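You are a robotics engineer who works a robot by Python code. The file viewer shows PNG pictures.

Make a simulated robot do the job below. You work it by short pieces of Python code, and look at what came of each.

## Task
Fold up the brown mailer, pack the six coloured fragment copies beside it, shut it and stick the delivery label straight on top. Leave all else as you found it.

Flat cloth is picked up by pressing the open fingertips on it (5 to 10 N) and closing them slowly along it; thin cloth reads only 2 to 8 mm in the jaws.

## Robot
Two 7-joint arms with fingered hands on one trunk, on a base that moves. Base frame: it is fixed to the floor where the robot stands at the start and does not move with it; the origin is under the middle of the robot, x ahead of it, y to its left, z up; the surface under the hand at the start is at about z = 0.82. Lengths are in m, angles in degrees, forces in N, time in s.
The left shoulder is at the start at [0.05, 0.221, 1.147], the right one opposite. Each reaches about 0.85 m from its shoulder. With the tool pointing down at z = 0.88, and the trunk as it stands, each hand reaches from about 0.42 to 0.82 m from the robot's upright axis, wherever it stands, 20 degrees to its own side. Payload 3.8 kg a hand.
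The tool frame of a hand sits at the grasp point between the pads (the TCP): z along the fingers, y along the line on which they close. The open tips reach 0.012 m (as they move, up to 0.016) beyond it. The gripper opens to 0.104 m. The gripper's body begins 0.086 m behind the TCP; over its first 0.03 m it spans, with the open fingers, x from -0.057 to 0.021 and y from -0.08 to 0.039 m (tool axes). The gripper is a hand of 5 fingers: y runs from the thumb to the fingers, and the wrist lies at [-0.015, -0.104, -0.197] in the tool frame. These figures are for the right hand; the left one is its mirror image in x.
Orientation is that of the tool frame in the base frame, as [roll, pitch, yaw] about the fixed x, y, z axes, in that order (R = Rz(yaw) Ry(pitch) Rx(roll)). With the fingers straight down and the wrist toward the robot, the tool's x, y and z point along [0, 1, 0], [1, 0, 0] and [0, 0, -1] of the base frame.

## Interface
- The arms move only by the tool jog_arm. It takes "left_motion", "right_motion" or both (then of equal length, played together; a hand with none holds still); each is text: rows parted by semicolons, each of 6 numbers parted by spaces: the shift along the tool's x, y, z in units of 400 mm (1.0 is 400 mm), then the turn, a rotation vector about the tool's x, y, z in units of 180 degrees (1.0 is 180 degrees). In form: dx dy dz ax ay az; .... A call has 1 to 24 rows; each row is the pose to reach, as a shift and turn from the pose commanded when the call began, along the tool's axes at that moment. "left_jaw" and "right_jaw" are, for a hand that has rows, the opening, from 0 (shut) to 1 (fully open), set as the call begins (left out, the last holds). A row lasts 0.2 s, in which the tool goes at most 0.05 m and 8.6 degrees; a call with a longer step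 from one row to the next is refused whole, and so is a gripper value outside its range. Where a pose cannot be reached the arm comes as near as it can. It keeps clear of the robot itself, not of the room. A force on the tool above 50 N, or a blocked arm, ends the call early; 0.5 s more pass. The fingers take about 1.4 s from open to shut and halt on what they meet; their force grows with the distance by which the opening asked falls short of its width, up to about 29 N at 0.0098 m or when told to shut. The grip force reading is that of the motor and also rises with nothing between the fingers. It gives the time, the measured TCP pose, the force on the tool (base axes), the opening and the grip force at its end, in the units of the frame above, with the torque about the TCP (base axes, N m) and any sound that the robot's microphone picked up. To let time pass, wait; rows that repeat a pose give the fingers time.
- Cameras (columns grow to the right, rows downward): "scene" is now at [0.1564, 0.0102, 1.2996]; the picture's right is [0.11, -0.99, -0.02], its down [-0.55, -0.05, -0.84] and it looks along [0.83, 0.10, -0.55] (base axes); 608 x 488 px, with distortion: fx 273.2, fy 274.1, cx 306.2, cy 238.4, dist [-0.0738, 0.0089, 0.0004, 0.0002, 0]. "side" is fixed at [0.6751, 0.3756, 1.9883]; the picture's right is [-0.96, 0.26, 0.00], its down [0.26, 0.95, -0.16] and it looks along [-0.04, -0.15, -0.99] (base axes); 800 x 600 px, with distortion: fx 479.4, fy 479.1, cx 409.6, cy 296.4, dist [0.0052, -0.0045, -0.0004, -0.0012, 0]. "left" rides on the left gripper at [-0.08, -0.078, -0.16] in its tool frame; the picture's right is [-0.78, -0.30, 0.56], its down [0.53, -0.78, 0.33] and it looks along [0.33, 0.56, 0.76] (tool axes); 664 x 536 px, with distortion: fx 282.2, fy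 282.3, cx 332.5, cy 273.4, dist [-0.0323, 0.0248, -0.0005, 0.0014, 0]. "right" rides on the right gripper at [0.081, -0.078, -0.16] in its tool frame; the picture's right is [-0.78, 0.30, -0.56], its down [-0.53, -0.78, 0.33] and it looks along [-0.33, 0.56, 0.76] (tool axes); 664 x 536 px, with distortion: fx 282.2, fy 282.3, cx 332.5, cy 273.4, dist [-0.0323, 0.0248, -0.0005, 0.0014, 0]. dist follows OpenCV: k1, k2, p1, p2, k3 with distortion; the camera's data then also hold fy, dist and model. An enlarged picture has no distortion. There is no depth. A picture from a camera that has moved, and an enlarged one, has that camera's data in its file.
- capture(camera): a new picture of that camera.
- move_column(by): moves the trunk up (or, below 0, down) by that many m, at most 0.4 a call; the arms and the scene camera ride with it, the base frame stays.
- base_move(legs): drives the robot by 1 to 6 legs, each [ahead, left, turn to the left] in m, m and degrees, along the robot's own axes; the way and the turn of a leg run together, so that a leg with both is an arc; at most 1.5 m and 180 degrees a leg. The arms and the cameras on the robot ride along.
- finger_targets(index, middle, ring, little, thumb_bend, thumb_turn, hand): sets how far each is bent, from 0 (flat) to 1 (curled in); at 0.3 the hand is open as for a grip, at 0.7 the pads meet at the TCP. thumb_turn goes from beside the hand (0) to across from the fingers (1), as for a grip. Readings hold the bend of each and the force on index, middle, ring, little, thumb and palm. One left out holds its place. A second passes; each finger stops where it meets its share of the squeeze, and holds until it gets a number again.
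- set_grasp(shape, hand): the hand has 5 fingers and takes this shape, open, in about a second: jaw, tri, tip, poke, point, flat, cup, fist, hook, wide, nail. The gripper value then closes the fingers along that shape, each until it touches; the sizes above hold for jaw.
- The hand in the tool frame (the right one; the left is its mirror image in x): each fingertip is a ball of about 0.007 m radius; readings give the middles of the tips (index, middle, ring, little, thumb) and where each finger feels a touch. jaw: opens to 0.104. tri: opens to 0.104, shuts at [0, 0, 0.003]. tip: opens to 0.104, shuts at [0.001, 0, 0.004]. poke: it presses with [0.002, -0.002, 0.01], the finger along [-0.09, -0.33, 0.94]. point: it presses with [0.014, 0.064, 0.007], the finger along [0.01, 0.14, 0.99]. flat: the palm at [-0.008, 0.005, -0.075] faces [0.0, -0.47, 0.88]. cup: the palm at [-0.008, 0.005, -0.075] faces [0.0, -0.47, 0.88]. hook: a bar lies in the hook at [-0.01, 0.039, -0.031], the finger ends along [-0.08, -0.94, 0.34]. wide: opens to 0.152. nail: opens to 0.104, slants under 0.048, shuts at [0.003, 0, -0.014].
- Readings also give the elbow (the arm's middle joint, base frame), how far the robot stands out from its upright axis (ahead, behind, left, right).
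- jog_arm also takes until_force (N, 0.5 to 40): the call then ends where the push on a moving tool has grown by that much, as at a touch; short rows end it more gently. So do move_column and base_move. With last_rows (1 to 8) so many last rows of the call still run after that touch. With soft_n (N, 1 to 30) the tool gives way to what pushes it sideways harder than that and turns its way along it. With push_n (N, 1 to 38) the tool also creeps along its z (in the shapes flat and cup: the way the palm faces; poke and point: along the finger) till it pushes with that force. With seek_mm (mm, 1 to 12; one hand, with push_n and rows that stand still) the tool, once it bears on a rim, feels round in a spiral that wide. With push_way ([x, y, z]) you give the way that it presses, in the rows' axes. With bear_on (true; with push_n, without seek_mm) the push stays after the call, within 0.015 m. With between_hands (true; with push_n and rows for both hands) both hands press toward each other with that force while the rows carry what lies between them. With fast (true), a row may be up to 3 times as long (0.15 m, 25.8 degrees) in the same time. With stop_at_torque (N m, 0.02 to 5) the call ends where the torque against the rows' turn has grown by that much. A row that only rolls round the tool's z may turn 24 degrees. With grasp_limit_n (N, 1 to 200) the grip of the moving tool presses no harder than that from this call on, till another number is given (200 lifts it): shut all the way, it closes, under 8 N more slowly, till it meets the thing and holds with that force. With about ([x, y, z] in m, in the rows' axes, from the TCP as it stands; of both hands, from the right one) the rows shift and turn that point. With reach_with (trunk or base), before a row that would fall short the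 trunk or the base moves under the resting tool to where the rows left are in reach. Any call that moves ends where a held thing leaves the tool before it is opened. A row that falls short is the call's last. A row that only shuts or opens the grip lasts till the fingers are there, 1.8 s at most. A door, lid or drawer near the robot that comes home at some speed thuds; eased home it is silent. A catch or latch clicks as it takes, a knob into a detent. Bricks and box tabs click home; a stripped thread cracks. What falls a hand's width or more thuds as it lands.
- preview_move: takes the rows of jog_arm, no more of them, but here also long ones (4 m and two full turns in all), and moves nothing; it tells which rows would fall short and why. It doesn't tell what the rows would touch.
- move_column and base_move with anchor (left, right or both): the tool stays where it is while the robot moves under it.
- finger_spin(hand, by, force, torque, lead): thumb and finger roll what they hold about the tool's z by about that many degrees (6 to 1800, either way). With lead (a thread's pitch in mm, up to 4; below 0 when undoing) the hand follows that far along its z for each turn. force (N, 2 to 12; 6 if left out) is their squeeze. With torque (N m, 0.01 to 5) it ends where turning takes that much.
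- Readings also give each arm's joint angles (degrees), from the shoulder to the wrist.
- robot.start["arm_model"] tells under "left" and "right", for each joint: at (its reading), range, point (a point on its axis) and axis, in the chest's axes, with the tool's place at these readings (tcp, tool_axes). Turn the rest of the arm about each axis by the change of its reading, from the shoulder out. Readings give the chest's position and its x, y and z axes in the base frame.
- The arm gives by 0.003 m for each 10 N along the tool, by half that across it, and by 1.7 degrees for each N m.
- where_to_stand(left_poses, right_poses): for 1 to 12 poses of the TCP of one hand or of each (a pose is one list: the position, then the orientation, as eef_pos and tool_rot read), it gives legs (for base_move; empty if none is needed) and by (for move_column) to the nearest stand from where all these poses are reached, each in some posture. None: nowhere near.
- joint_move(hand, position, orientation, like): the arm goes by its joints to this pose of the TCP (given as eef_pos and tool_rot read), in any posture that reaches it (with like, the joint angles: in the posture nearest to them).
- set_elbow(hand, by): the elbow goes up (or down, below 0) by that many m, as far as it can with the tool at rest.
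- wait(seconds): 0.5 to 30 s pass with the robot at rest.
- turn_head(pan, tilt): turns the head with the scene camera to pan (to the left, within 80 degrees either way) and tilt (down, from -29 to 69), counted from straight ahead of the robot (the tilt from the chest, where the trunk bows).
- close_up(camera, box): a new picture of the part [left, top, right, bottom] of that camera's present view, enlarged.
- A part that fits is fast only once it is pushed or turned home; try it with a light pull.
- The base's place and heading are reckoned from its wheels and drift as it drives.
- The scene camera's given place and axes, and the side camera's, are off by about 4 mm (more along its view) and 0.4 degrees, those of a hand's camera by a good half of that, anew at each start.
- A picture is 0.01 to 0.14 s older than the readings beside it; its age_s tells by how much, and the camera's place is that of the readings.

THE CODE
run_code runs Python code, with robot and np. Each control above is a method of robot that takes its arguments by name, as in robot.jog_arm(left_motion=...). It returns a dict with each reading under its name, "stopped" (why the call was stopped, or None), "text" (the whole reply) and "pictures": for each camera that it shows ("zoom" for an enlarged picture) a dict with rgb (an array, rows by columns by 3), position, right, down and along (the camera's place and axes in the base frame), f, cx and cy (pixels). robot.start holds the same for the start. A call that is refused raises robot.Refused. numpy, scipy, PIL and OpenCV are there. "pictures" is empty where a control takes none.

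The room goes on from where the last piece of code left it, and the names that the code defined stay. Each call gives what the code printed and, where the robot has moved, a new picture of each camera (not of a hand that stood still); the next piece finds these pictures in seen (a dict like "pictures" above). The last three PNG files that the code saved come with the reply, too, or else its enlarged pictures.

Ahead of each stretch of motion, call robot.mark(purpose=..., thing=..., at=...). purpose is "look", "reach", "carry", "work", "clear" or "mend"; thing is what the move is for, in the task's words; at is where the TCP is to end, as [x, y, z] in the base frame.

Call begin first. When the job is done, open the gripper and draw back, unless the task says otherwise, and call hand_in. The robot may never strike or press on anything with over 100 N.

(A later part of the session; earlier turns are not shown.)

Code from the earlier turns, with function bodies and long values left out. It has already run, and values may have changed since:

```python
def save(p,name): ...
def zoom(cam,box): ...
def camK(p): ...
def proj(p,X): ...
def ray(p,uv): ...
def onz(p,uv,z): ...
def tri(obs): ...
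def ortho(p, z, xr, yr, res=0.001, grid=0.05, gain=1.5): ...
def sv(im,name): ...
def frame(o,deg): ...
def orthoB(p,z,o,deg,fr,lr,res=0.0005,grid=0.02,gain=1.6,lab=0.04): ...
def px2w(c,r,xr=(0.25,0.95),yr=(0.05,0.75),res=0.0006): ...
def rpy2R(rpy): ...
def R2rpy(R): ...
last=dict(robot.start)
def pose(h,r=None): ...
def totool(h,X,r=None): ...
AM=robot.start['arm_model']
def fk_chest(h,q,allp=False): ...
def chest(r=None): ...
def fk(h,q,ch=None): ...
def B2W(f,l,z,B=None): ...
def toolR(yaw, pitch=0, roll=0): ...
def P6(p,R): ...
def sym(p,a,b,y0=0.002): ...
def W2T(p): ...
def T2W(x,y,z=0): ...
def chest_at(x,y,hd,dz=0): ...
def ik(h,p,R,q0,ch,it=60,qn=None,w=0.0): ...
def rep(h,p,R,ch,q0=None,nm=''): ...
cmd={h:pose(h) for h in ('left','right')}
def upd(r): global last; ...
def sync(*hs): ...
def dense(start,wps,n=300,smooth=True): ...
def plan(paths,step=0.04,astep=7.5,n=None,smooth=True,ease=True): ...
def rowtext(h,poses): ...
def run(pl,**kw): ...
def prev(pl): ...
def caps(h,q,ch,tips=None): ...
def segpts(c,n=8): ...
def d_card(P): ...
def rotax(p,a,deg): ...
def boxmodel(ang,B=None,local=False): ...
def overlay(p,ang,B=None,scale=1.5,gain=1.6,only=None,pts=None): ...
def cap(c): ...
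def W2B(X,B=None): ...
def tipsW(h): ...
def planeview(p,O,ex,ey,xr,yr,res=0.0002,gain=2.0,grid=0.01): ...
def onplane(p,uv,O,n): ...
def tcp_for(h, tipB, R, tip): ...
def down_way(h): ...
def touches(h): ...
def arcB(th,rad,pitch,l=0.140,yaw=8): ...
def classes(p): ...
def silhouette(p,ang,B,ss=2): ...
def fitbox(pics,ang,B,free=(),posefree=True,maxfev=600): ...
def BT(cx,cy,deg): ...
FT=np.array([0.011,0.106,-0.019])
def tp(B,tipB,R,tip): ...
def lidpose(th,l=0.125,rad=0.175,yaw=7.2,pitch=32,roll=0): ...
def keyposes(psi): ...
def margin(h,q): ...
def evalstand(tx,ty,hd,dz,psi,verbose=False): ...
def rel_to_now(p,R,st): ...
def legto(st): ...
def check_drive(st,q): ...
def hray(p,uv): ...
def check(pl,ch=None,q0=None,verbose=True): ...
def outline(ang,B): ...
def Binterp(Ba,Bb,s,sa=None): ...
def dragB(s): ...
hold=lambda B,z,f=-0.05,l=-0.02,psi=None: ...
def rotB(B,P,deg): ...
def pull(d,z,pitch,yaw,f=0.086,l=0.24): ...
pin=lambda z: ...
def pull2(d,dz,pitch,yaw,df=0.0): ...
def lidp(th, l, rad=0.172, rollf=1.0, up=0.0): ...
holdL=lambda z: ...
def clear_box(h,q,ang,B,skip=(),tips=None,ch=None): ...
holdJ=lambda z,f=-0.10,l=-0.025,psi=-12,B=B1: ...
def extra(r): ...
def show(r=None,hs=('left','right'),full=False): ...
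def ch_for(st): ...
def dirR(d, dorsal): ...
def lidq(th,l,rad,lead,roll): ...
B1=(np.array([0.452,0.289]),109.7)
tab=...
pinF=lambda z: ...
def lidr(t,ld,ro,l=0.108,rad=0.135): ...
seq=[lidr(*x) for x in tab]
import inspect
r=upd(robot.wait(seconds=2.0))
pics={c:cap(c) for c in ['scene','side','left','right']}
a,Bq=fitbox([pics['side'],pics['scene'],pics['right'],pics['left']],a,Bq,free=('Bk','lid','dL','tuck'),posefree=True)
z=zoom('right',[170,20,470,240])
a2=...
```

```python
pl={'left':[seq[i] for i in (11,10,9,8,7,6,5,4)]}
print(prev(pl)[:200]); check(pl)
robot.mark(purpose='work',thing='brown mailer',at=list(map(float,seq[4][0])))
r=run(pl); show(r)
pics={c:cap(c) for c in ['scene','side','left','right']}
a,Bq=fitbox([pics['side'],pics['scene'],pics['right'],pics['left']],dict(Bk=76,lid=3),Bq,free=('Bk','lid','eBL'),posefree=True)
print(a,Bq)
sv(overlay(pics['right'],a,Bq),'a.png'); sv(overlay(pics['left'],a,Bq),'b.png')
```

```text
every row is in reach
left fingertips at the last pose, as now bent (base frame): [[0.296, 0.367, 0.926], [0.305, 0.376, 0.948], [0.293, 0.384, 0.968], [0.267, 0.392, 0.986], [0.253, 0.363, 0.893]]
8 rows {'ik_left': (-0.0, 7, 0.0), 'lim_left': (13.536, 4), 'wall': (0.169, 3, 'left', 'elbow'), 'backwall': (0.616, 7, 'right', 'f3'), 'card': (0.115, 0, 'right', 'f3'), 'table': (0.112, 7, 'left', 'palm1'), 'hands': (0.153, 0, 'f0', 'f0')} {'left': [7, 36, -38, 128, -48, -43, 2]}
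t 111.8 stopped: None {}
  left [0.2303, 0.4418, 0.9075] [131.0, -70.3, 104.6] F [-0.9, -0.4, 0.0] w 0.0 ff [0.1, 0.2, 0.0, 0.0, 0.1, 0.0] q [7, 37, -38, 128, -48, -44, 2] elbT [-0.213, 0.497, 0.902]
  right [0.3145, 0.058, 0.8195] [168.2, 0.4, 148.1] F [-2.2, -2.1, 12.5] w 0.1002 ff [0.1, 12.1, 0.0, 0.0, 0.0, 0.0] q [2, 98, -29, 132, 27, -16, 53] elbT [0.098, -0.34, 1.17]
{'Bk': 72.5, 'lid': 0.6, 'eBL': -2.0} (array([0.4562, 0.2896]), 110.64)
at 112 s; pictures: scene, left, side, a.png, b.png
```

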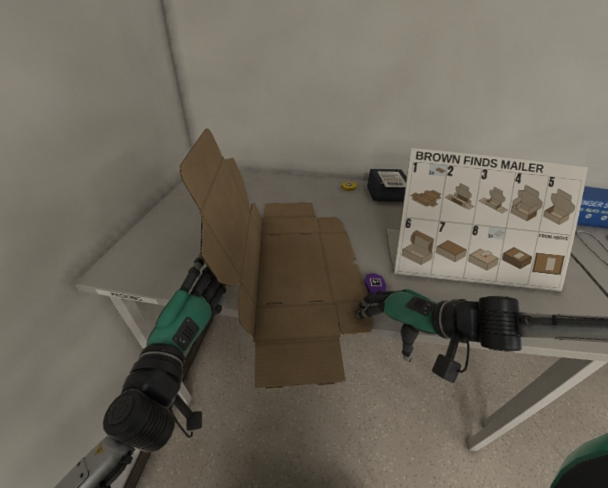

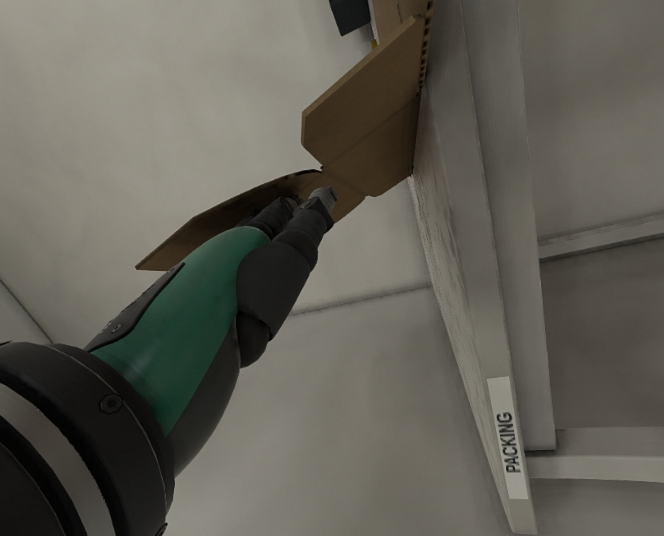

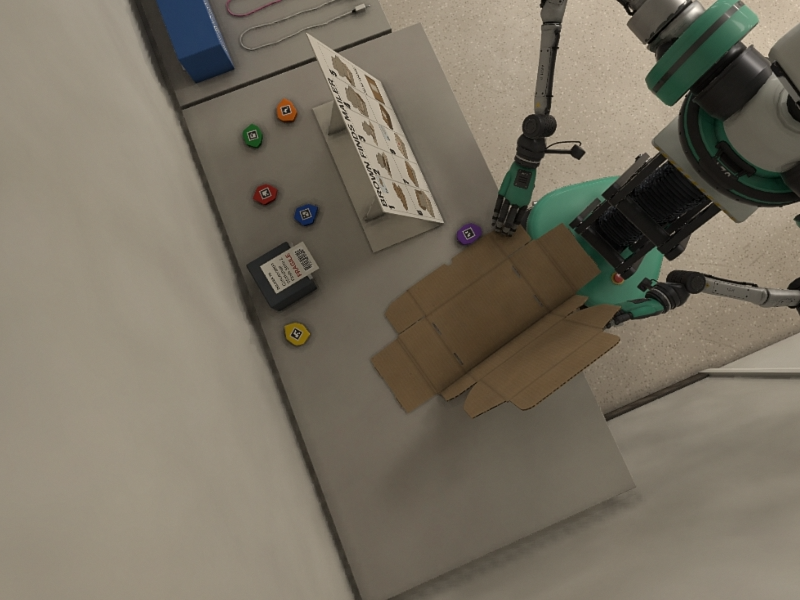

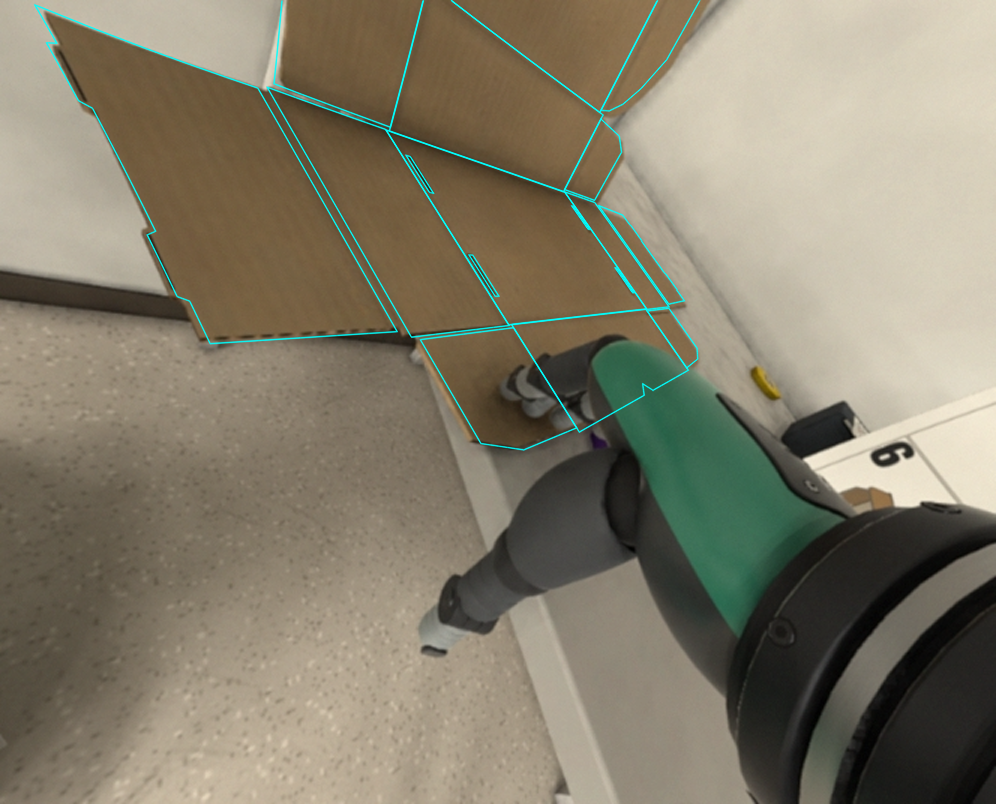

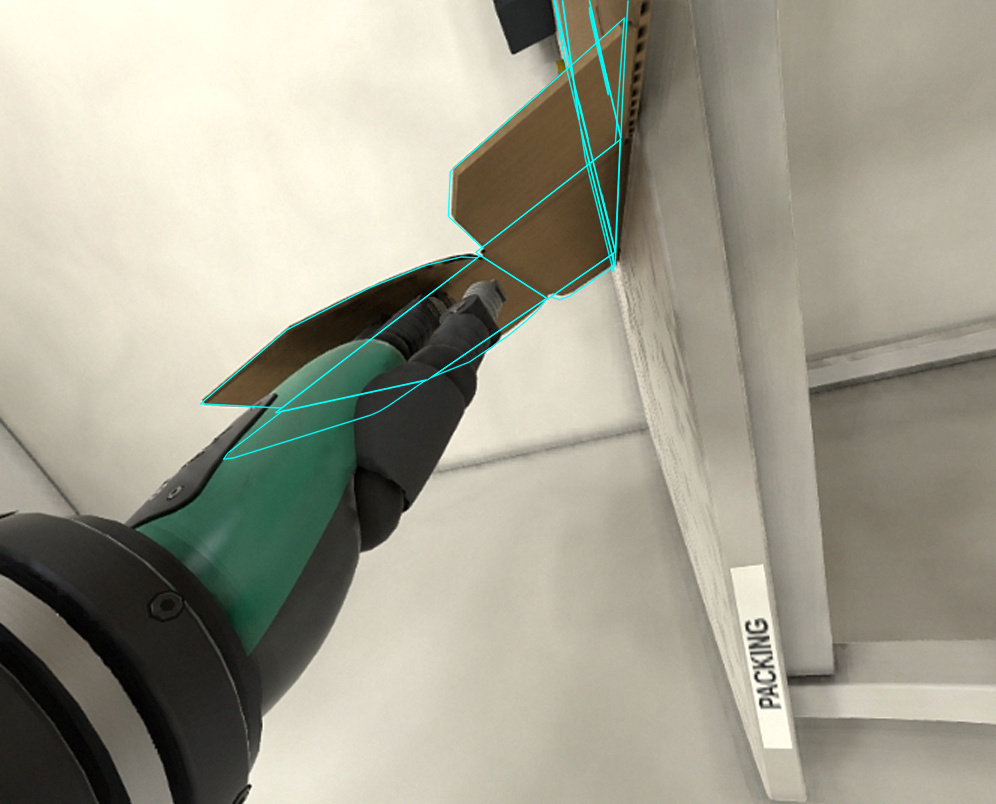

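```python
B1=(np.array([0.4535,0.2895]),109.7)
def padR(B,yaw,pitch,roll):
    # flat hand pointing along -l (yaw CCW from it), pitched down; roll 0 = palm down, +90 = back of hand to the left
    hd=np.radians(B[1]-90+yaw); e=np.array([np.cos(hd),np.sin(hd),0]); lf=np.array([-np.sin(hd),np.cos(hd),0]); ez=np.array([0,0,1.])
    p=np.radians(pitch); d=e*np.cos(p)-ez*np.sin(p); up=e*np.sin(p)+ez*np.cos(p); r=np.radians(roll)
    return dirR(d,up*np.cos(r)+lf*np.sin(r))
def pad(B,tip,yaw,pitch,roll): return tp(B,tip,padR(B,yaw,pitch,roll),FT)
def sweep(pl,angs,B,hs=None,skip=(),ch=None,q0=None,tips=None,every=False):
    ch=ch or chest()
    for h in (hs or pl):
        q=np.array((q0 or {}).get(h,last[h+'_joint angles']),float); out=[]
        for i,(p,R) in enumerate(pl[h]):
            q=ik(h,p,R,q,ch)[0]
            A=angs[i] if isinstance(angs,list) else angs; Bi=B[i] if isinstance(B,list) else B
            c=clear_box(h,q,A,Bi,skip,tips=(tips or {}).get(h),ch=ch); out.append((i,)+c[0])
        print(h,out if every else sorted(out,key=lambda x:x[1])[:5])
W=[pad(B1,(0.142,0.215,0.125),-20,3,-50),pad(B1,(0.085,0.245,0.115),-10,20,0),pad(B1,(0.04,0.17,0.075),5,40,55),pad(B1,(0.062,0.08,0.028),15,52,90)]
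pl=plan({'left':W},step=0.04,astep=8.2)
q=check(pl); sweep(pl,dict(Bk=68),B1,every=True); print(prev(pl)[:300])
print(AM['left']['range'])
# push simulation
def pushsim(path,B,rho=0.135,c=(0.04,0),mu=0.42,fw=0.0845):
    o=np.array(B[0],float); a=np.radians(B[1]); c=np.array(c)
    for P0,P1 in zip(path[:-1],path[1:]):
        for s in np.linspace(0,1,40,endpoint=False):
            P=P0+(P1-P0)*s; v=(P1-P0)/40; M=np.array([[np.cos(a),-np.sin(a)],[np.sin(a),np.cos(a)]])
            pb=M.T@(P-o); vb=M.T@v
            if pb[0]<fw-1e-4 or vb[0]<=0: continue
            r=pb-c; K=np.eye(2)+np.outer([-r[1],r[0]],[-r[1],r[0]])/rho**2
            F=np.linalg.solve(K,vb)
            if abs(F[1])>mu*F[0]:
                F=np.array([1,np.sign(F[1])*mu]); F*=vb[0]/(K@F)[0]
            w=(r[0]*F[1]-r[1]*F[0])/rho**2
            cw=o+M@c+M@F; a+=w; M=np.array([[np.cos(a),-np.sin(a)],[np.sin(a),np.cos(a)]]); o=cw-M@c
    return (o,np.degrees(a)),pb
P0=B2W(0.0845,0.08,0,B1)[:2]
def Tdir(d): return np.array([np.cos(np.radians(d+7.2)),np.sin(np.radians(d+7.2))])
for d1,d2,L in ((122,108,0.075),(125,112,0.08),(128,116,0.08),(125,112,0.09)):
  for rho in (0.115,0.15):
    path=[P0,P0+L*Tdir(d1),P0+L*Tdir(d1)+L*Tdir(d2)]
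    Bn,pb=pushsim(path,B1,rho); print(d1,d2,L,rho,np.round(W2T(np.r_[Bn[0],0])[:2],3),round(Bn[1]-7.2,1),np.round(pb,3),'ringTx',np.round(W2T(B2W(-0.158,0.1,0,Bn))[0],3))
```

```text
25 rows {'ik_left': (-0.048, 7, 3.8), 'lim_left': (0.0, 2), 'wall': (0.149, 9, 'left', 'elbow'), 'backwall': (0.596, 24, 'left', 'f0'), 'card': (0.115, 24, 'right', 'f3'), 'table': (0.084, 24, 'left', 'palm2'), 'hands': (0.14, 11, 'cam', 'cam')} {'left': [71, 20, -77, 105, 31, -76, 172]}
left [(0, -0.008, 'f1', 'dL'), (1, -0.004, 'f1', 'dL'), (2, 0.009, 'f1', 'dL'), (3, 0.017, 'f2', 'dL'), (4, 0.015, 'f2', 'dL'), (5, 0.016, 'f2', 'dL'), (6, 0.025, 'f2', 'dL'), (7, 0.036, 'f2', 'dL'), (8, 0.042, 'f2', 'eBL'), (9, 0.042, 'f2', 'eBL'), (10, 0.04, 'f2', 'eBL'), (11, 0.041, 'f2', 'eBL'), (12, 0.043, 'f2', 'eBL'), (13, 0.044, 'f2', 'eBL'), (14, 0.044, 'f2', 'eBL'), (15, 0.04, 'f2', 'eBL'), (16, 0.041, 'f2', 'eBL'), (17, 0.042, 'f3', 'eBL'), (18, 0.043, 'f3', 'eBL'), (19, 0.042, 'f3', 'eBL'), (20, 0.04, 'f2', 'oL'), (21, 0.031, 'f2', 'oL'), (22, 0.023, 'f2', 'oL'), (23, 0.015, 'f2', 'base'), (24, 0.011, 'f2', 'base')]
left hand would fall short: row 3, 4, 5, 6, 7, 8, 9, 10, 11, 12, 13, 14, 15, 16 (row 3: joint 4 at its end (1 is at the shoulder); short by 0.013 m and 2.0 degrees; another posture of the arm reaches the last pose; with reach_with the robot looks for a place from which the rows are in reach)
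left fi
[[-66.0, 170.0], [-23.0, 147.0], [-147.0, 147.0], [2.0, 144.0], [-164.0, 164.0], [-115.0, 115.0], [-172.0, 172.0]]
122 108 0.075 0.115 [0.433 0.31 ] 73.8 [0.086 0.135] ringTx 0.293
122 108 0.075 0.15 [0.422 0.333] 82.5 [0.084 0.106] ringTx 0.302
125 112 0.08 0.115 [0.434 0.308] 72.8 [0.086 0.151] ringTx 0.291
125 112 0.08 0.15 [0.422 0.332] 81.3 [0.086 0.122] ringTx 0.3
128 116 0.08 0.115 [0.436 0.303] 73.7 [0.086 0.159] ringTx 0.295
128 116 0.08 0.15 [0.425 0.326] 81.5 [0.086 0.133] ringTx 0.303
125 112 0.09 0.115 [0.431 0.314] 69.6 [0.086 0.166] ringTx 0.283
125 112 0.09 0.15 [0.418 0.341] 78.5 [0.086 0.133] ringTx 0.289
at 112 s; pictures: scene, side
```

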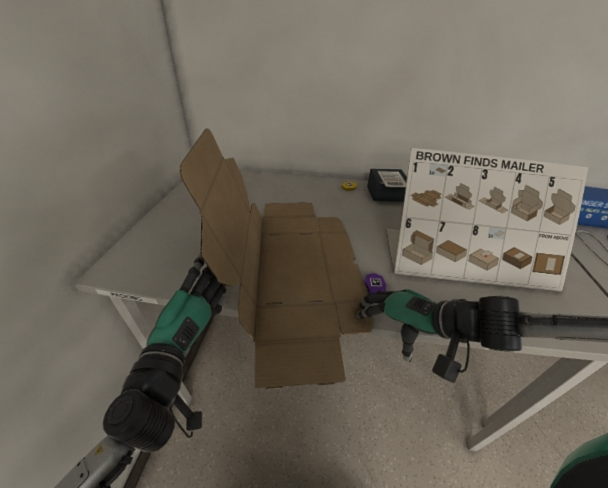

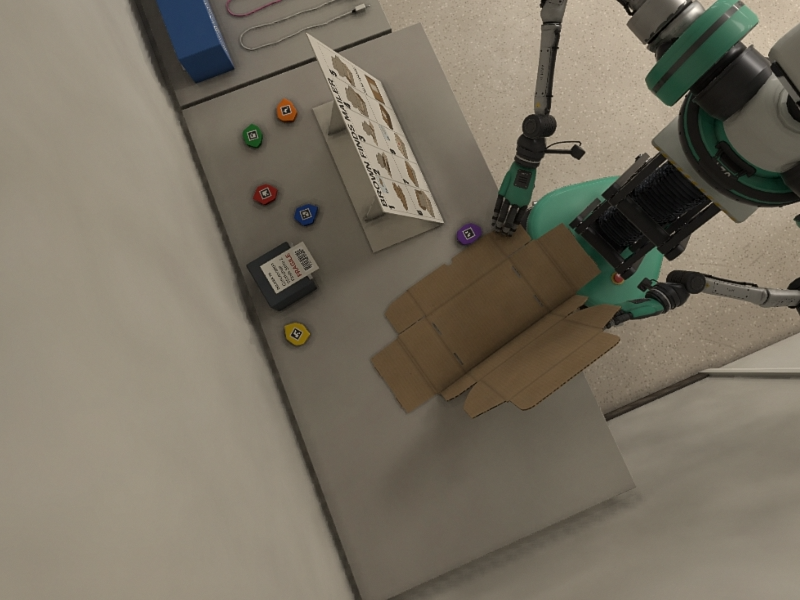

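```python
p,R=pose('right')
for cam,nm in (('scene','a.png'),('side','b.png'),('right','c.png')):
    pc=cap(cam); u=proj(pc,np.array([p+R@np.array([0,0,-0.04])]))[0]
    w={'scene':50,'side':65,'right':170}[cam]
    z=zoom(cam,[int(u[0]-w),int(u[1]-w*0.8),int(u[0]+w),int(u[1]+w*0.8)])
    pts=np.vstack([tipsW('right'),p+R@np.array([0.012,0.022,-0.068]),p+R@np.array([0,-0.045,-0.095])])
    sv(overlay(z,None,scale=1.4,gain=2.0,pts=pts),nm)
```

```text
at 112 s; pictures: a.png, b.png, c.png
```

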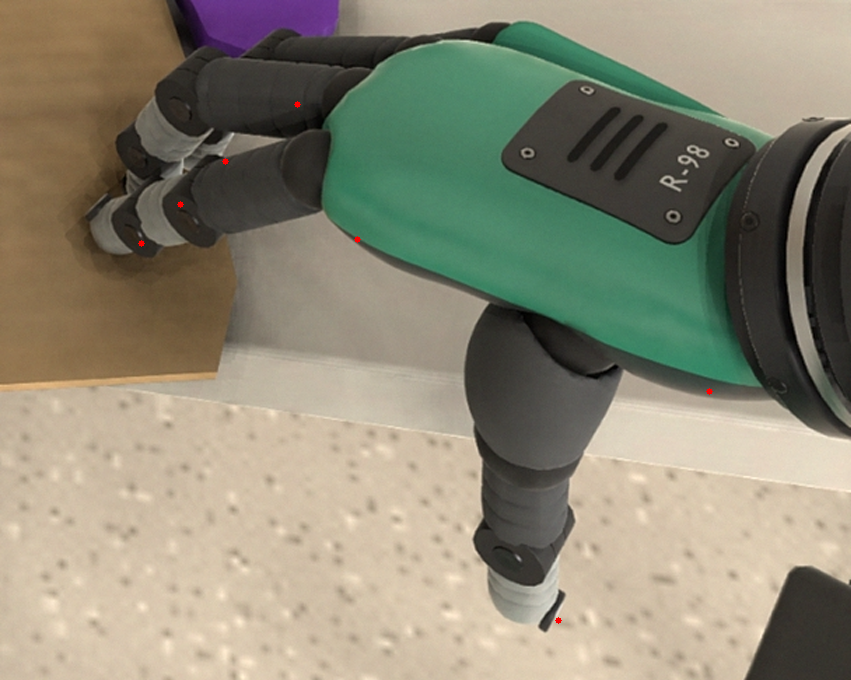

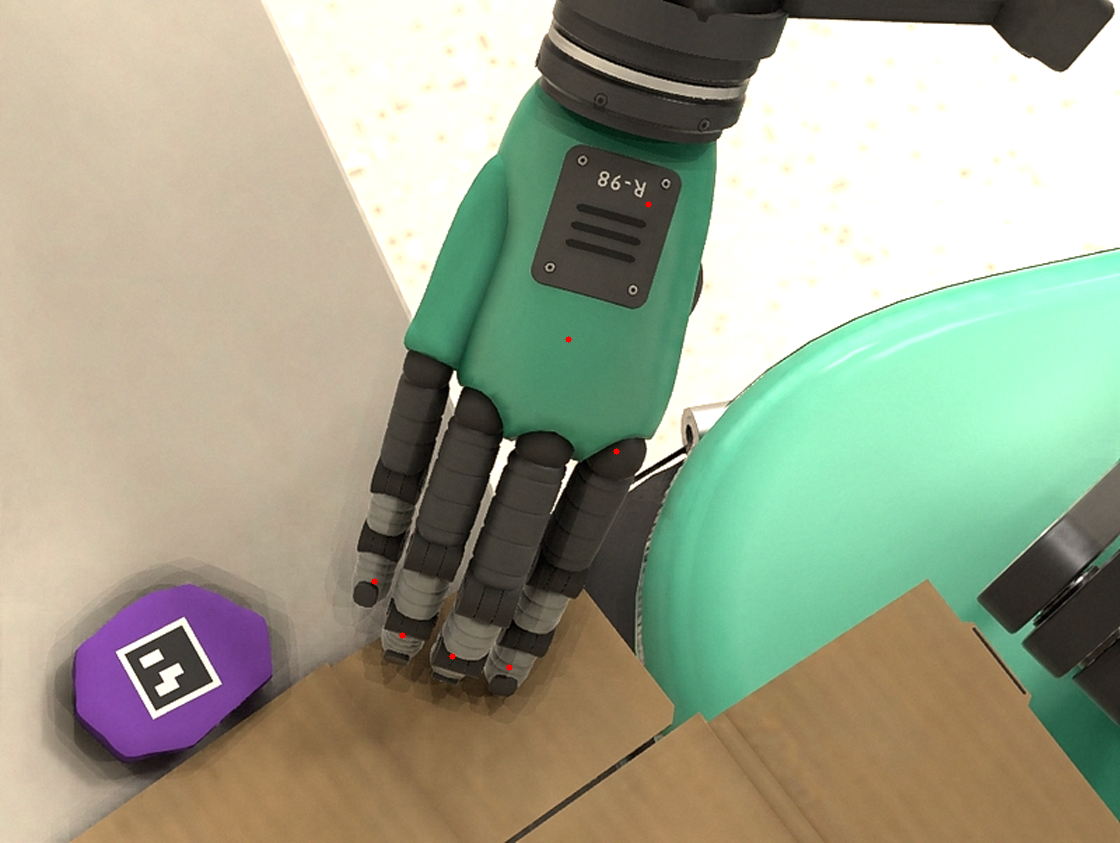

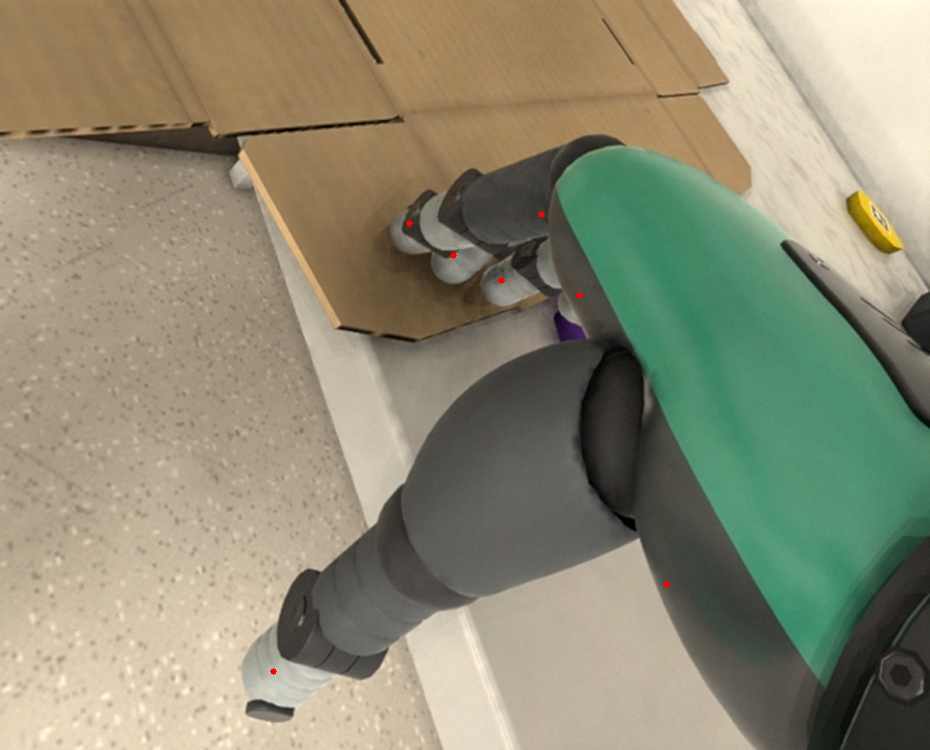

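```python
p,R=pose('right')
Z={}
for cam in ('scene','side'):
    pc=cap(cam); u=proj(pc,np.array([p+R@np.array([0,0,-0.04])]))[0]
    w={'scene':50,'side':65}[cam]
    Z[cam]=zoom(cam,[int(u[0]-w),int(u[1]-w*0.8),int(u[0]+w),int(u[1]+w*0.8)])
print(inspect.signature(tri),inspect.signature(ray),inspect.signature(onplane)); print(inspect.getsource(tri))
obs={'iM':((305,165),(620,455)),'iP':((198,205),(557,577)),'iD':((137,222),(528,642)),'iT':((110,228),(507,672)),
     'mM':((345,97),(545,450)),'mP':((190,88),(487,605)),'mD':((140,143),(460,660))}
def tri2(items):
    A=np.zeros((3,3)); b=np.zeros(3)
    for pc,uv in items:
        d=np.array(pc['along'])+np.array(pc['right'])*(uv[0]-pc['cx'])/pc['f']+np.array(pc['down'])*(uv[1]-pc['cy'])/pc['f']; d/=np.linalg.norm(d)
        M=np.eye(3)-np.outer(d,d); A+=M; b+=M@np.array(pc['position'])
    return np.linalg.solve(A,b)
X={k:R.T@(tri2([(Z['scene'],np.array(a_)/1.4),(Z['side'],np.array(b_)/1.4)])-p) for k,(a_,b_) in obs.items()}
off=np.array(last['right_fingertips'][0])-X['iT']
for k in X: print(k,np.round(X[k]+off,4))
```

```text
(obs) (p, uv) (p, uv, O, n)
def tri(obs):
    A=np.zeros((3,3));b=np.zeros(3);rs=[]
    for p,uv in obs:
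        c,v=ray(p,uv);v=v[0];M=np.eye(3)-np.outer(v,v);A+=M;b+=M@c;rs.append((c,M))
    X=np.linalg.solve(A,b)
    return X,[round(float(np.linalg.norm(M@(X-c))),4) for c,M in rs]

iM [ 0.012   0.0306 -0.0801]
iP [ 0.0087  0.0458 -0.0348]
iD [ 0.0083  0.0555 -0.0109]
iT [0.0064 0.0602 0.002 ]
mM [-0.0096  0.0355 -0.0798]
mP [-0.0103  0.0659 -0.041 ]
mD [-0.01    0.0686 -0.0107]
at 112 s; pictures: 202_zoom.png, 204_zoom.png
```

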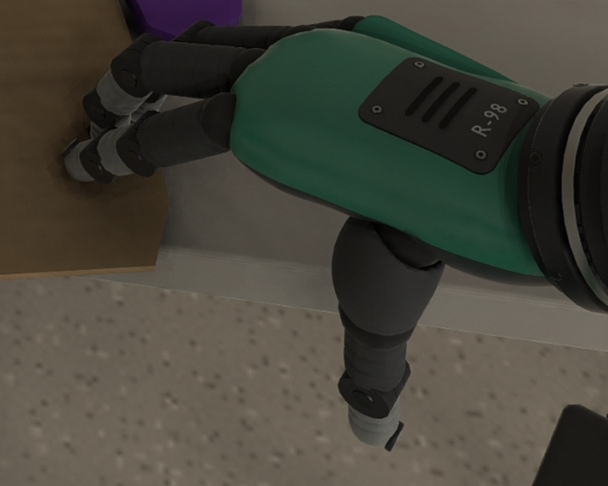

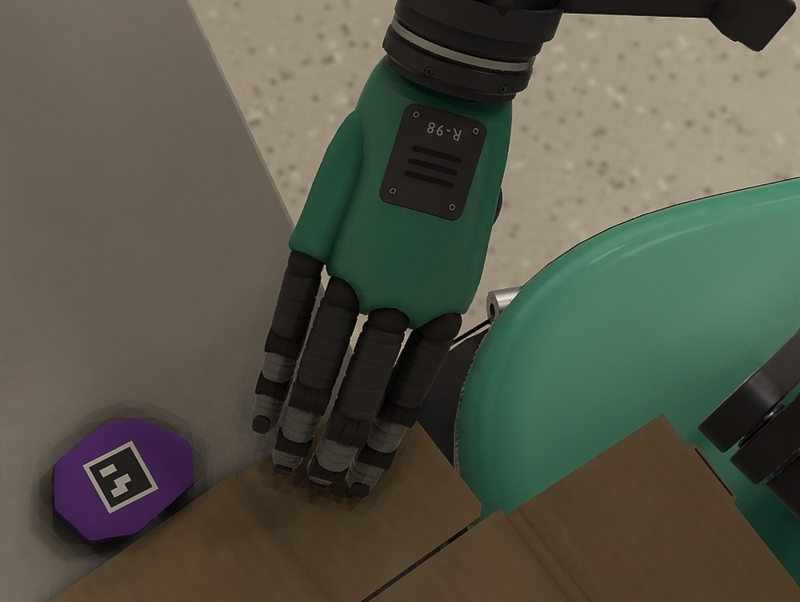

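```python
MCP=np.array([[0.012,0.027,-0.078],[-0.009,0.030,-0.076],[-0.029,0.024,-0.080],[-0.046,0.016,-0.086]]); FL=[0.088,0.095,0.092,0.078]
def caps(h,q,ch,tips=None):
    t,R,pts,axs=fk(h,q,ch); m=np.array([1 if h=='right' else -1,1,1.])
    W=lambda v:t+R@(np.array(v)*m)
    tips=np.array(tips if tips is not None else last[h+'_fingertips'])*m
    c=[('upper',pts[1],pts[3],0.05),('elbow',pts[3]-0.035*axs[3],pts[3]+0.035*axs[3],0.055),('fore',pts[3],pts[5],0.04),('j6',pts[5]-0.035*axs[5],pts[5]+0.035*axs[5],0.038),
       ('wrist',pts[5],W([-0.016,-0.055,-0.14]),0.036),('cam',W([0.088,-0.089,-0.175]),W([0.088,-0.089,-0.175]),0.027),('stalk',W([0.088,-0.095,-0.18]),W([0.0,-0.085,-0.17]),0.012),
       ('palm1',W([0.002,-0.05,-0.128]),W([0.008,0.02,-0.086]),0.016),('palm2',W([-0.034,-0.05,-0.128]),W([-0.04,0.01,-0.09]),0.016)]
    tb=np.array([0.002,-0.035,-0.088]); tk=tb+0.55*(tips[4]-tb)+np.array([0,-1,0])*np.sqrt(max(0,0.098**2-np.sum((tips[4]-tb)**2)))/2
    c+=[('thenar',W(tb),W((tb+tk)/2),0.016),('thumb',W(tb),W(tk),0.010),('thumb',W(tk),W(tips[4]),0.008)]
    for i in range(4):
        v=tips[i]-MCP[i]; L=np.linalg.norm(v); n=np.array([0,v[2],-v[1]]); n/=np.linalg.norm(n); b=np.sqrt(max(0,FL[i]**2-L*L))/2
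        k1=MCP[i]+0.5*v+0.85*b*n; k2=MCP[i]+0.85*v+0.55*b*n
        c+=[('f%d'%i,W(MCP[i]),W(k1),0.009),('f%d'%i,W(k1),W(k2),0.008),('f%d'%i,W(k2),W(tips[i]),0.007)]
    return c
def jawtips(h,o=1.0):
    a_=np.array([[0.006,0.059,0.003],[-0.011,0.059,0.004],[-0.028,0.06,0],[-0.043,0.057,-0.019],[0,-0.06,0.002]]); b_=np.array([[0.006,0.007,0.004],[-0.011,0.007,0.004],[-0.027,0.008,0],[-0.042,0.01,-0.012],[0,-0.008,0.003]])
    return (b_+o*(a_-b_))*np.array([1 if h=='right' else -1,1,1])
print(clear_box('left',last['left_joint angles'],dict(Bk=66),B1,tips=jawtips('left'))[:4])
p,R=pose('left'); print(np.round(W2B(p+jawtips('left')@R.T,B1),3))
robot.mark(purpose='clear',thing='brown mailer',at=list(map(float,p)))
r=upd(robot.set_grasp(shape='jaw',hand='left')); show(r)
pics={c:cap(c) for c in ['scene','side','left','right']}
a,Bq=fitbox([pics['side'],pics['scene'],pics['right']],dict(Bk=68,lid=1),B1,free=('Bk','lid'),posefree=False)
print(a,Bq)
sv(overlay(pics['right'],a,Bq),'a.png'); sv(overlay(pics['left'],a,Bq),'b.png')
```

```text
[(0.003, 'f1', 'dL'), (0.004, 'f1', 'dL'), (0.007, 'f2', 'dL'), (0.008, 'f2', 'dL')]
[[0.173 0.122 0.096]
 [0.179 0.12  0.112]
 [0.182 0.123 0.129]
 [0.179 0.139 0.147]
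 [0.266 0.193 0.072]]
t 113.3 stopped: None {}
  left [0.2305, 0.442, 0.9072] [131.0, -70.3, 104.6] F [-0.7, 0.0, 1.2] w 0.0964 ff [0.1, 0.0, 0.0, 0.0, 0.0, 0.0] q [7, 37, -38, 128, -48, -44, 2] elbT [-0.213, 0.497, 0.902]
  right [0.3143, 0.0577, 0.8193] [168.4, 0.4, 148.2] F [-0.3, -0.5, 9.7] w 0.1006 ff [0.0, 10.0, 0.1, 0.1, 0.0, 0.1] q [2, 98, -29, 132, 27, -16, 52] elbT [0.104, -0.342, 1.171]
{'Bk': 67.7, 'lid': -1.3} (array([0.4535, 0.2895]), 109.7)
at 114 s; pictures: scene, left, side, a.png, b.png
```

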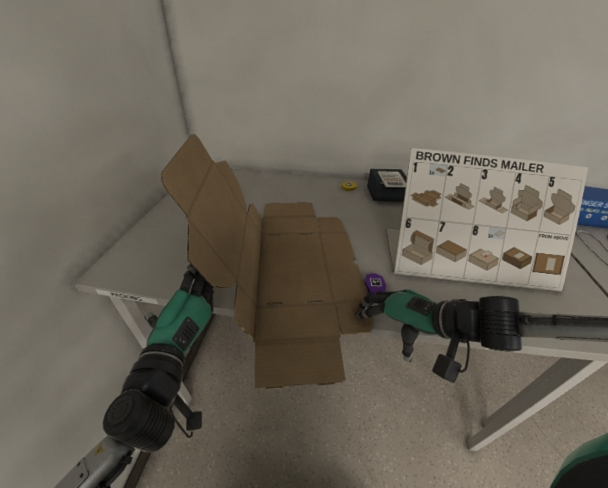

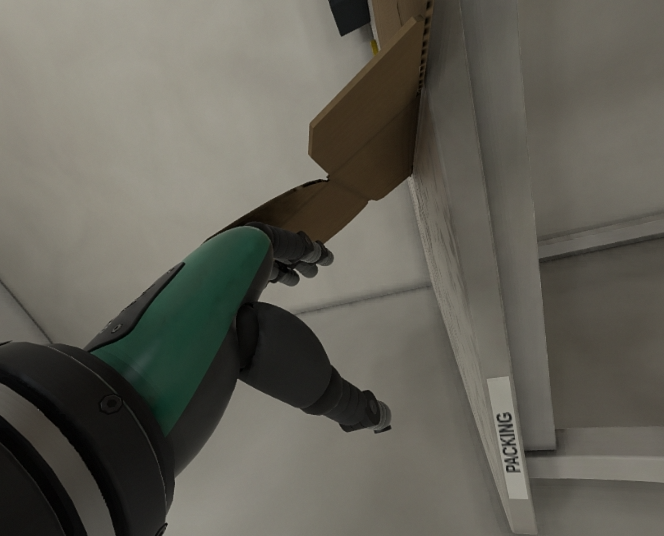

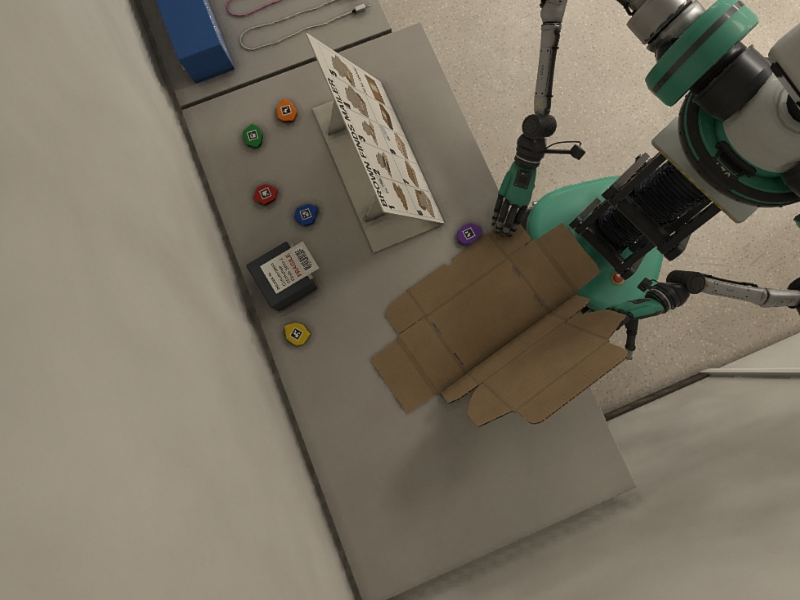

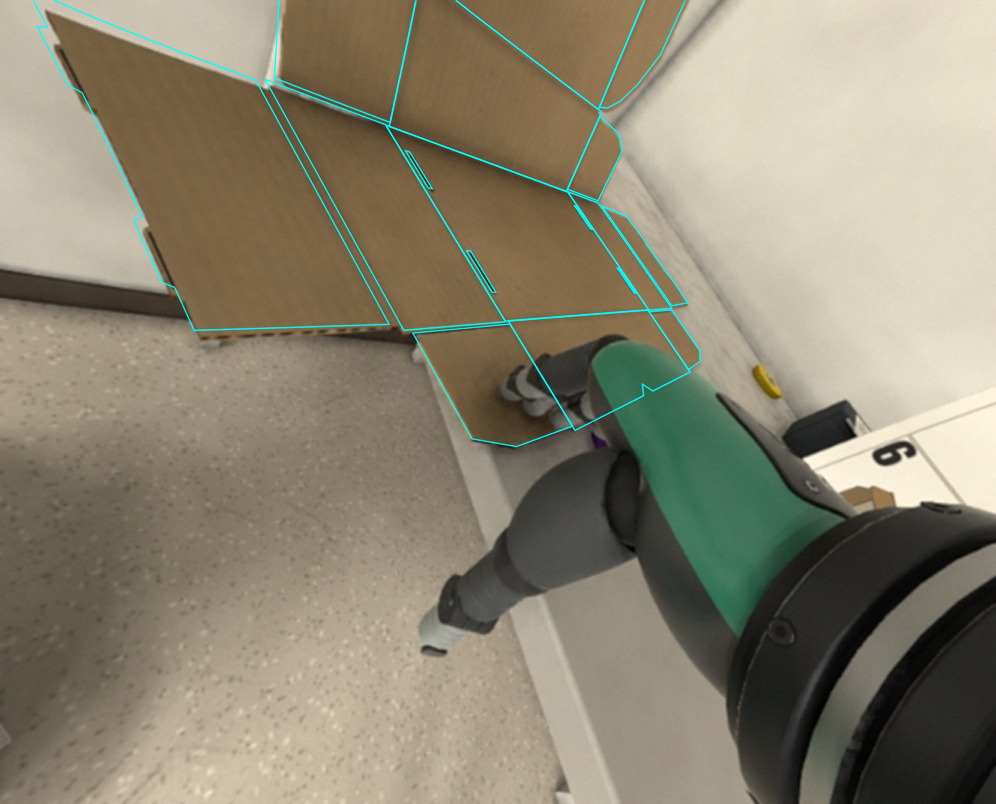

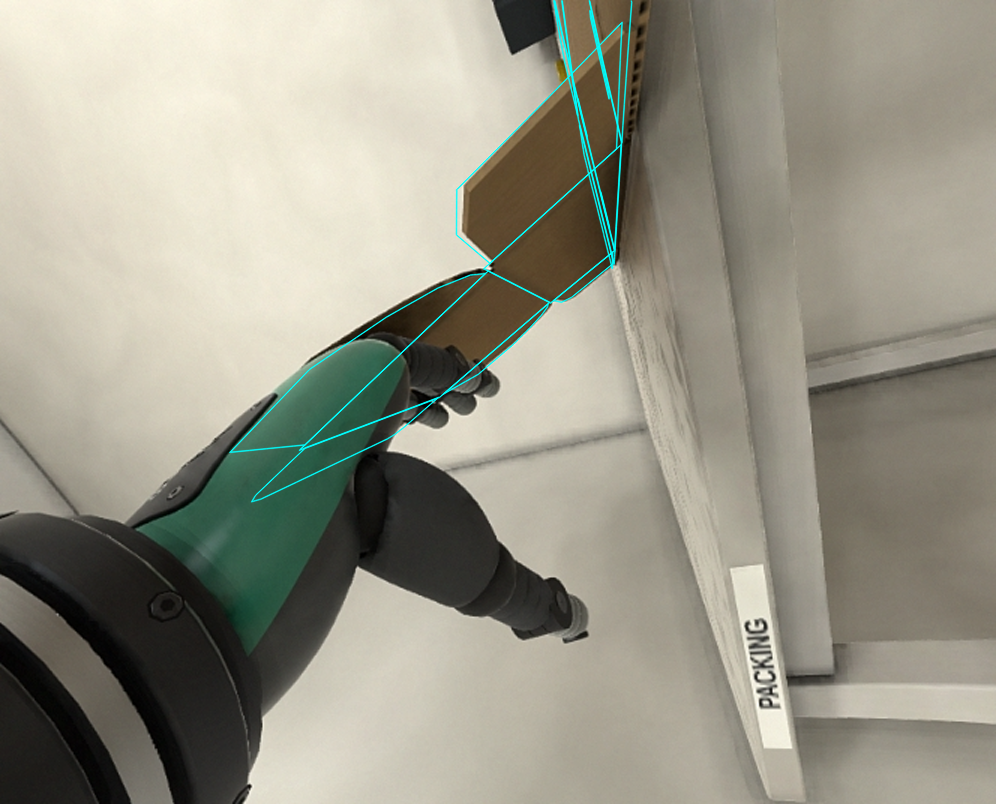

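```python
sync()
MID=np.array([0.011,0.059,0.004]); MIDR=np.array([-0.011,0.059,0.004]); INDR=np.array([0.006,0.059,0.003]); LIT=np.array([0.043,0.057,-0.019])
def jl(B,tip,yaw=0,pitch=0,roll=0,pt=(0,0,0)): return tp(B,tip,toolR(B[1]-90+yaw,pitch,roll),pt)
def jr(B,tip,yaw=0,pitch=0,roll=0,pt=(0,0,0)): return tp(B,tip,toolR(B[1]+yaw,pitch,roll),pt)
B2=BT(0.43,0.32,77+7.2)
def virt(steps,ch,q=None,verbose=True):
    sv_=dict(cmd); q=q or {h:np.array(last[h+'_joint angles'],float) for h in ('left','right')}
    try:
        for nm,paths in steps:
            pl=plan(paths); print(nm,end=': '); q=check(pl,ch,q,verbose)
            for h in pl: cmd[h]=pl[h][-1]
    finally: cmd.update(sv_)
    return q
def fw(B,t,r=0.058,l=0.10,off=0.0095,pitch=None,yaw=-15):
    a_=np.radians(t); P=(-0.0845-r*np.cos(a_)-off*np.sin(a_),l,0.0015+r*np.sin(a_)-off*np.cos(a_))
    return jr(B,P,yaw,pitch if pitch is not None else np.interp(t,[0,40,138],[60,55,35]),0,INDR)
def steps(B2):
  return [('in',{'left':[jl(B1,(0.17,0.225,0.11),5,10,35,MID),jl(B1,(0.07,0.235,0.09),0,5,10,MID),jl(B1,(0.07,0.08,0.03),0,0,0,LIT)],
               'right':[jr(B2,(-0.20,0.14,0.03),-25,35,0,INDR),jr(B2,(-0.21,0.125,-0.02),-15,60,0,INDR)]}),
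   ('push',{'left':[jl(B2,(0.085,0.11,0.03),0,0,0,LIT)]}),
   ('pin',{'left':[jl(B2,(0.008,0.035,0.013))],'right':[fw(B2,0,0.06,0.11,0.025)]}),
   ('front',{'right':[fw(B2,t) for t in (20,45,70,95,120,138)]}),
   ('back',{'right':[fw(B2,t) for t in (100,70)]}),
   ('swap',{'left':[jl(B2,(0.0,0.12,0.05),0,15),jl(B2,(-0.05,0.25,0.06),0,35)],'right':[jr(B2,(-0.11,0.05,0.13),-30,20,0),jr(B2,(0,-0.04,0.09),-30,0),jr(B2,(0,-0.04,0.013),-30,0)]}),
   ('earF',{'left':[jl(B2,(-0.14,0.23,0.05),0,35),jl(B2,(-0.14,0.18,0.05),0,35),jl(B2,(-0.06,0.15,0.05),0,35),jl(B2,(-0.05,0.07,0.05),0,35)]}),
   ('earB',{'left':[jl(B2,(0.0,0.2,0.05),0,35),jl(B2,(0.13,0.24,0.05),0,35),jl(B2,(0.13,0.18,0.05),0,35),jl(B2,(0.04,0.15,0.05),0,35),jl(B2,(0.03,0.07,0.05),0,35)]}),
   ('under',{'left':[jl(B2,(0,0.2,0.06),0,40),jl(B2,(0,0.33,0.03),0,55,0,MID),jl(B2,(0,0.28,-0.03),0,60,0,MID)]}),
   ('roll',{'left':[jl(B2,(0,0.24,0.085),0,55,0,MID),jl(B2,(0,0.12,0.14),0,45,0,MID),jl(B2,(0,0.065,0.09),0,25,0,MID),jl(B2,(0,0.125,0.03),0,0)]})]
c0,C0=chest()
for dz in (0.07,0.11):
    print('--- dz',dz); ch=(c0+[0,0,dz],C0)
    q={'left':ik('left',*cmd['left'],last['left_joint angles'],ch)[0],'right':np.array(last['right_joint angles'],float)}
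    sv_=dict(cmd); cmd['right']=(cmd['right'][0]+[0,0,dz],cmd['right'][1]); virt(steps(B2),ch,q); cmd.update(sv_)
```

```text
--- dz 0.07
in: 17 rows {'ik_left': (-0.0, 16, 0.0), 'lim_left': (0.0, 15), 'ik_right': (-0.0, 16, 0.0), 'lim_right': (0.0, 15), 'wall': (0.205, 0, 'left', 'elbow'), 'backwall': (0.591, 16, 'left', 'f1'), 'card': (0.153, 0, 'right', 'f3'), 'table': (0.061, 16, 'right', 'palm2'), 'hands': (0.051, 14, 'thumb', 'f0')} {'left': [15, -23, -24, 92, -28, -72, 15], 'right': [17, 54, -74, 86, -133, -57, 172]}
push: 6 rows {'ik_left': (-0.0, 5, 0.0), 'lim_left': (2.309, 0), 'wall': (0.247, 5, 'left', 'j6'), 'backwall': (0.597, 0, 'left', 'f1'), 'card': (0.225, 0, 'right', 'f3'), 'table': (0.065, 0, 'left', 'thenar'), 'hands': (0.077, 0, 'thumb', 'f0')} {'left': [13, 0, -4, 108, 17, -80, -26]}
pin: 5 rows {'ik_left': (-0.0, 4, 0.0), 'lim_left': (13.727, 4), 'ik_right': (-0.0, 4, 0.0), 'lim_right': (0.0, 0), 'wall': (0.255, 0, 'left', 'j6'), 'backwall': (0.535, 4, 'left', 'f3'), 'card': (0.224, 4, 'right', 'palm2'), 'table': (0.031, 4, 'right', 'palm2'), 'hands': (0.134, 4, 'thumb', 'f0')} {'left': [33, -9, -11, 81, 9, -71, -20], 'right': [23, 45, -75, 81, -132, -51, 172]}
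front: 6 rows {'ik_right': (-0.0, 5, 0.0), 'lim_right': (0.94, 0), 'wall': (0.309, 0, 'left', 'j6'), 'backwall': (0.535, 5, 'left', 'f3'), 'card': (0.217, 1, 'right', 'palm2'), 'table': (0.025, 0, 'right', 'palm2'), 'hands': (0.033, 5, 'thumb', 'f0')} {'right': [44, 52, -79, 111, -38, -20, 91]}
back: 2 rows {'ik_right': (-0.0, 1, 0.0), 'lim_right': (16.105, 1), 'wall': (0.309, 0, 'left', 'j6'), 'backwall': (0.535, 1, 'left', 'f3'), 'card': (0.23, 1, 'right', 'j6'), 'table': (0.06, 1, 'right', 'thenar'), 'hands': (0.064, 0, 'thenar', 'f0')} {'right': [18, 56, -59, 108, -115, -22, 156]}
swap: 12 rows {'ik_left': (-0.0, 11, 0.0), 'lim_left': (7.812, 11), 'ik_right': (-0.0, 11, 0.0), 'lim_right': (15.922, 3), 'wall': (0.285, 5, 'left', 'j6'), 'backwall': (0.464, 11, 'right', 'f3'), 'card': (0.239, 11, 'right', 'j6'), 'table': (0.061, 11, 'right', 'thenar'), 'hands': (0.063, 3, 'f0', 'f0')} {'left': [-30, 8, -4, 136, 47, -35, -46], 'right': [76, 19, -86, 62, 58, -43, 26]}
earF: 9 rows {'ik_left': (-0.0, 8, 0.0), 'lim_left': (7.374, 0), 'wall': (0.324, 0, 'left', 'j6'), 'backwall': (0.464, 8, 'right', 'f3'), 'card': (0.239, 8, 'right', 'j6'), 'table': (0.075, 8, 'left', 'thenar'), 'hands': (0.008, 8, 'f1', 'thenar')} {'left': [1, -13, -9, 107, 29, -41, -45]}
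earB: 14 rows {'ik_left': (-0.0, 13, 0.0), 'lim_left': (11.372, 0), 'wall': (0.139, 7, 'left', 'j6'), 'backwall': (0.464, 13, 'right', 'f3'), 'card': (0.239, 13, 'right', 'j6'), 'table': (0.066, 13, 'left', 'thenar'), 'hands': (0.027, 0, 'f1', 'cam')} {'left': [10, 0, -6, 101, 41, -41, -42]}
under: 12 rows {'ik_left': (-0.0, 11, 0.0), 'lim_left': (16.687, 5), 'wall': (0.242, 9, 'left', 'j6'), 'backwall': (0.464, 11, 'right', 'f3'), 'card': (0.239, 11, 'right', 'j6'), 'table': (0.077, 0, 'left', 'thenar'), 'hands': (0.04, 0, 'palm1', 'cam')} {'left': [-24, -1, 13, 89, 129, -61, -135]}
roll: 14 rows {'ik_left': (-0.0, 13, 0.0), 'lim_left': (17.126, 5), 'wall': (0.233, 5, 'left', 'elbow'), 'backwall': (0.464, 13, 'right', 'f3'), 'card': (0.239, 13, 'right', 'j6'), 'table': (0.098, 13, 'left', 'thenar'), 'hands': (0.016, 8, 'f1', 'cam')} {'left': [18, -2, -13, 105, 12, -80, -18]}
--- dz 0.11
in: 17 rows {'ik_left': (-0.0, 16, 0.0), 'lim_left': (0.0, 15), 'ik_right': (-0.0, 16, 0.0), 'lim_right': (0.0, 14), 'wall': (0.221, 0, 'left', 'elbow'), 'backwall': (0.591, 16, 'left', 'f1'), 'card': (0.171, 0, 'right', 'f3'), 'table': (0.061, 16, 'right', 'palm2'), 'hands': (0.052, 14, 'thumb', 'f0')} {'left': [13, -23, -22, 87, -29, -65, 15], 'right': [25, 48, -87, 74, -128, -65, 172]}
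push: 6 rows {'ik_left': (-0.0, 5, 0.0), 'lim_left': (2.443, 0), 'wall': (0.247, 5, 'left', 'j6'), 'backwall': (0.597, 0, 'left', 'f1'), 'card': (0.225, 0, 'right', 'f3'), 'table': (0.065, 0, 'left', 'thenar'), 'hands': (0.077, 0, 'thumb', 'f0')} {'left': [11, 2, -6, 103, 19, -73, -27]}
pin: 5 rows {'ik_left': (-0.0, 4, 0.0), 'lim_left': (15.017, 4), 'ik_right': (-0.0, 4, 0.0), 'lim_right': (0.0, 0), 'wall': (0.255, 0, 'left', 'j6'), 'backwall': (0.535, 4, 'left', 'f3'), 'card': (0.224, 4, 'right', 'palm2'), 'table': (0.031, 4, 'right', 'palm2'), 'hands': (0.134, 4, 'thumb', 'f0')} {'left': [32, -8, -12, 75, 10, -65, -21], 'right': [31, 39, -89, 68, -125, -61, 172]}
front: 6 rows {'ik_right': (-0.0, 5, 0.0), 'lim_right': (1.332, 0), 'wall': (0.309, 0, 'left', 'j6'), 'backwall': (0.535, 5, 'left', 'f3'), 'card': (0.217, 1, 'right', 'palm2'), 'table': (0.025, 0, 'right', 'palm2'), 'hands': (0.033, 5, 'thumb', 'f0')} {'right': [39, 48, -77, 104, -52, -17, 102]}
back: 2 rows {'ik_right': (-0.0, 1, 0.0), 'lim_right': (12.977, 1), 'wall': (0.309, 0, 'left', 'j6'), 'backwall': (0.535, 1, 'left', 'f3'), 'card': (0.23, 1, 'right', 'j6'), 'table': (0.06, 1, 'right', 'thenar'), 'hands': (0.064, 0, 'thenar', 'f0')} {'right': [25, 53, -70, 100, -117, -29, 159]}
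swap: 12 rows {'ik_left': (-0.0, 11, 0.0), 'lim_left': (14.884, 11), 'ik_right': (-0.0, 11, 0.0), 'lim_right': (20.408, 3), 'wall': (0.286, 6, 'left', 'j6'), 'backwall': (0.464, 11, 'right', 'f3'), 'card': (0.238, 0, 'right', 'j6'), 'table': (0.061, 11, 'right', 'thenar'), 'hands': (0.063, 3, 'f0', 'f0')} {'left': [-29, 15, -7, 129, 52, -25, -48], 'right': [74, 16, -89, 56, 59, -37, 25]}
earF: 9 rows {'ik_left': (-0.0, 8, 0.0), 'lim_left': (14.493, 8), 'wall': (0.325, 0, 'left', 'j6'), 'backwall': (0.464, 8, 'right', 'f3'), 'card': (0.238, 0, 'right', 'j6'), 'table': (0.075, 8, 'left', 'thenar'), 'hands': (0.008, 8, 'f1', 'thenar')} {'left': [1, -9, -11, 101, 34, -34, -46]}
earB: 14 rows {'ik_left': (-0.0, 13, 0.0), 'lim_left': (16.327, 0), 'wall': (0.142, 7, 'left', 'j6'), 'backwall': (0.464, 13, 'right', 'f3'), 'card': (0.238, 0, 'right', 'j6'), 'table': (0.066, 13, 'left', 'thenar'), 'hands': (0.027, 0, 'f1', 'cam')} {'left': [10, 6, -11, 95, 47, -32, -43]}
under: 12 rows {'ik_left': (-0.0, 11, 0.0), 'lim_left': (23.532, 11), 'wall': (0.225, 4, 'left', 'elbow'), 'backwall': (0.464, 11, 'right', 'f3'), 'card': (0.238, 0, 'right', 'j6'), 'table': (0.077, 0, 'left', 'thenar'), 'hands': (0.04, 0, 'palm1', 'cam')} {'left': [-19, 1, 12, 76, 133, -64, -141]}
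roll: 14 rows {'ik_left': (-0.019, 13, 9.6), 'lim_left': (0.0, 8), 'wall': (0.101, 9, 'left', 'elbow'), 'backwall': (0.464, 13, 'right', 'f3'), 'card': (0.238, 0, 'right', 'j6'), 'table': (0.081, 13, 'left', 'thenar'), 'hands': (0.015, 8, 'f1', 'cam')} {'left': [108, 27, -147, 96, 164, 13, -46]}
at 114 s; pictures: none, as the robot has not moved
```

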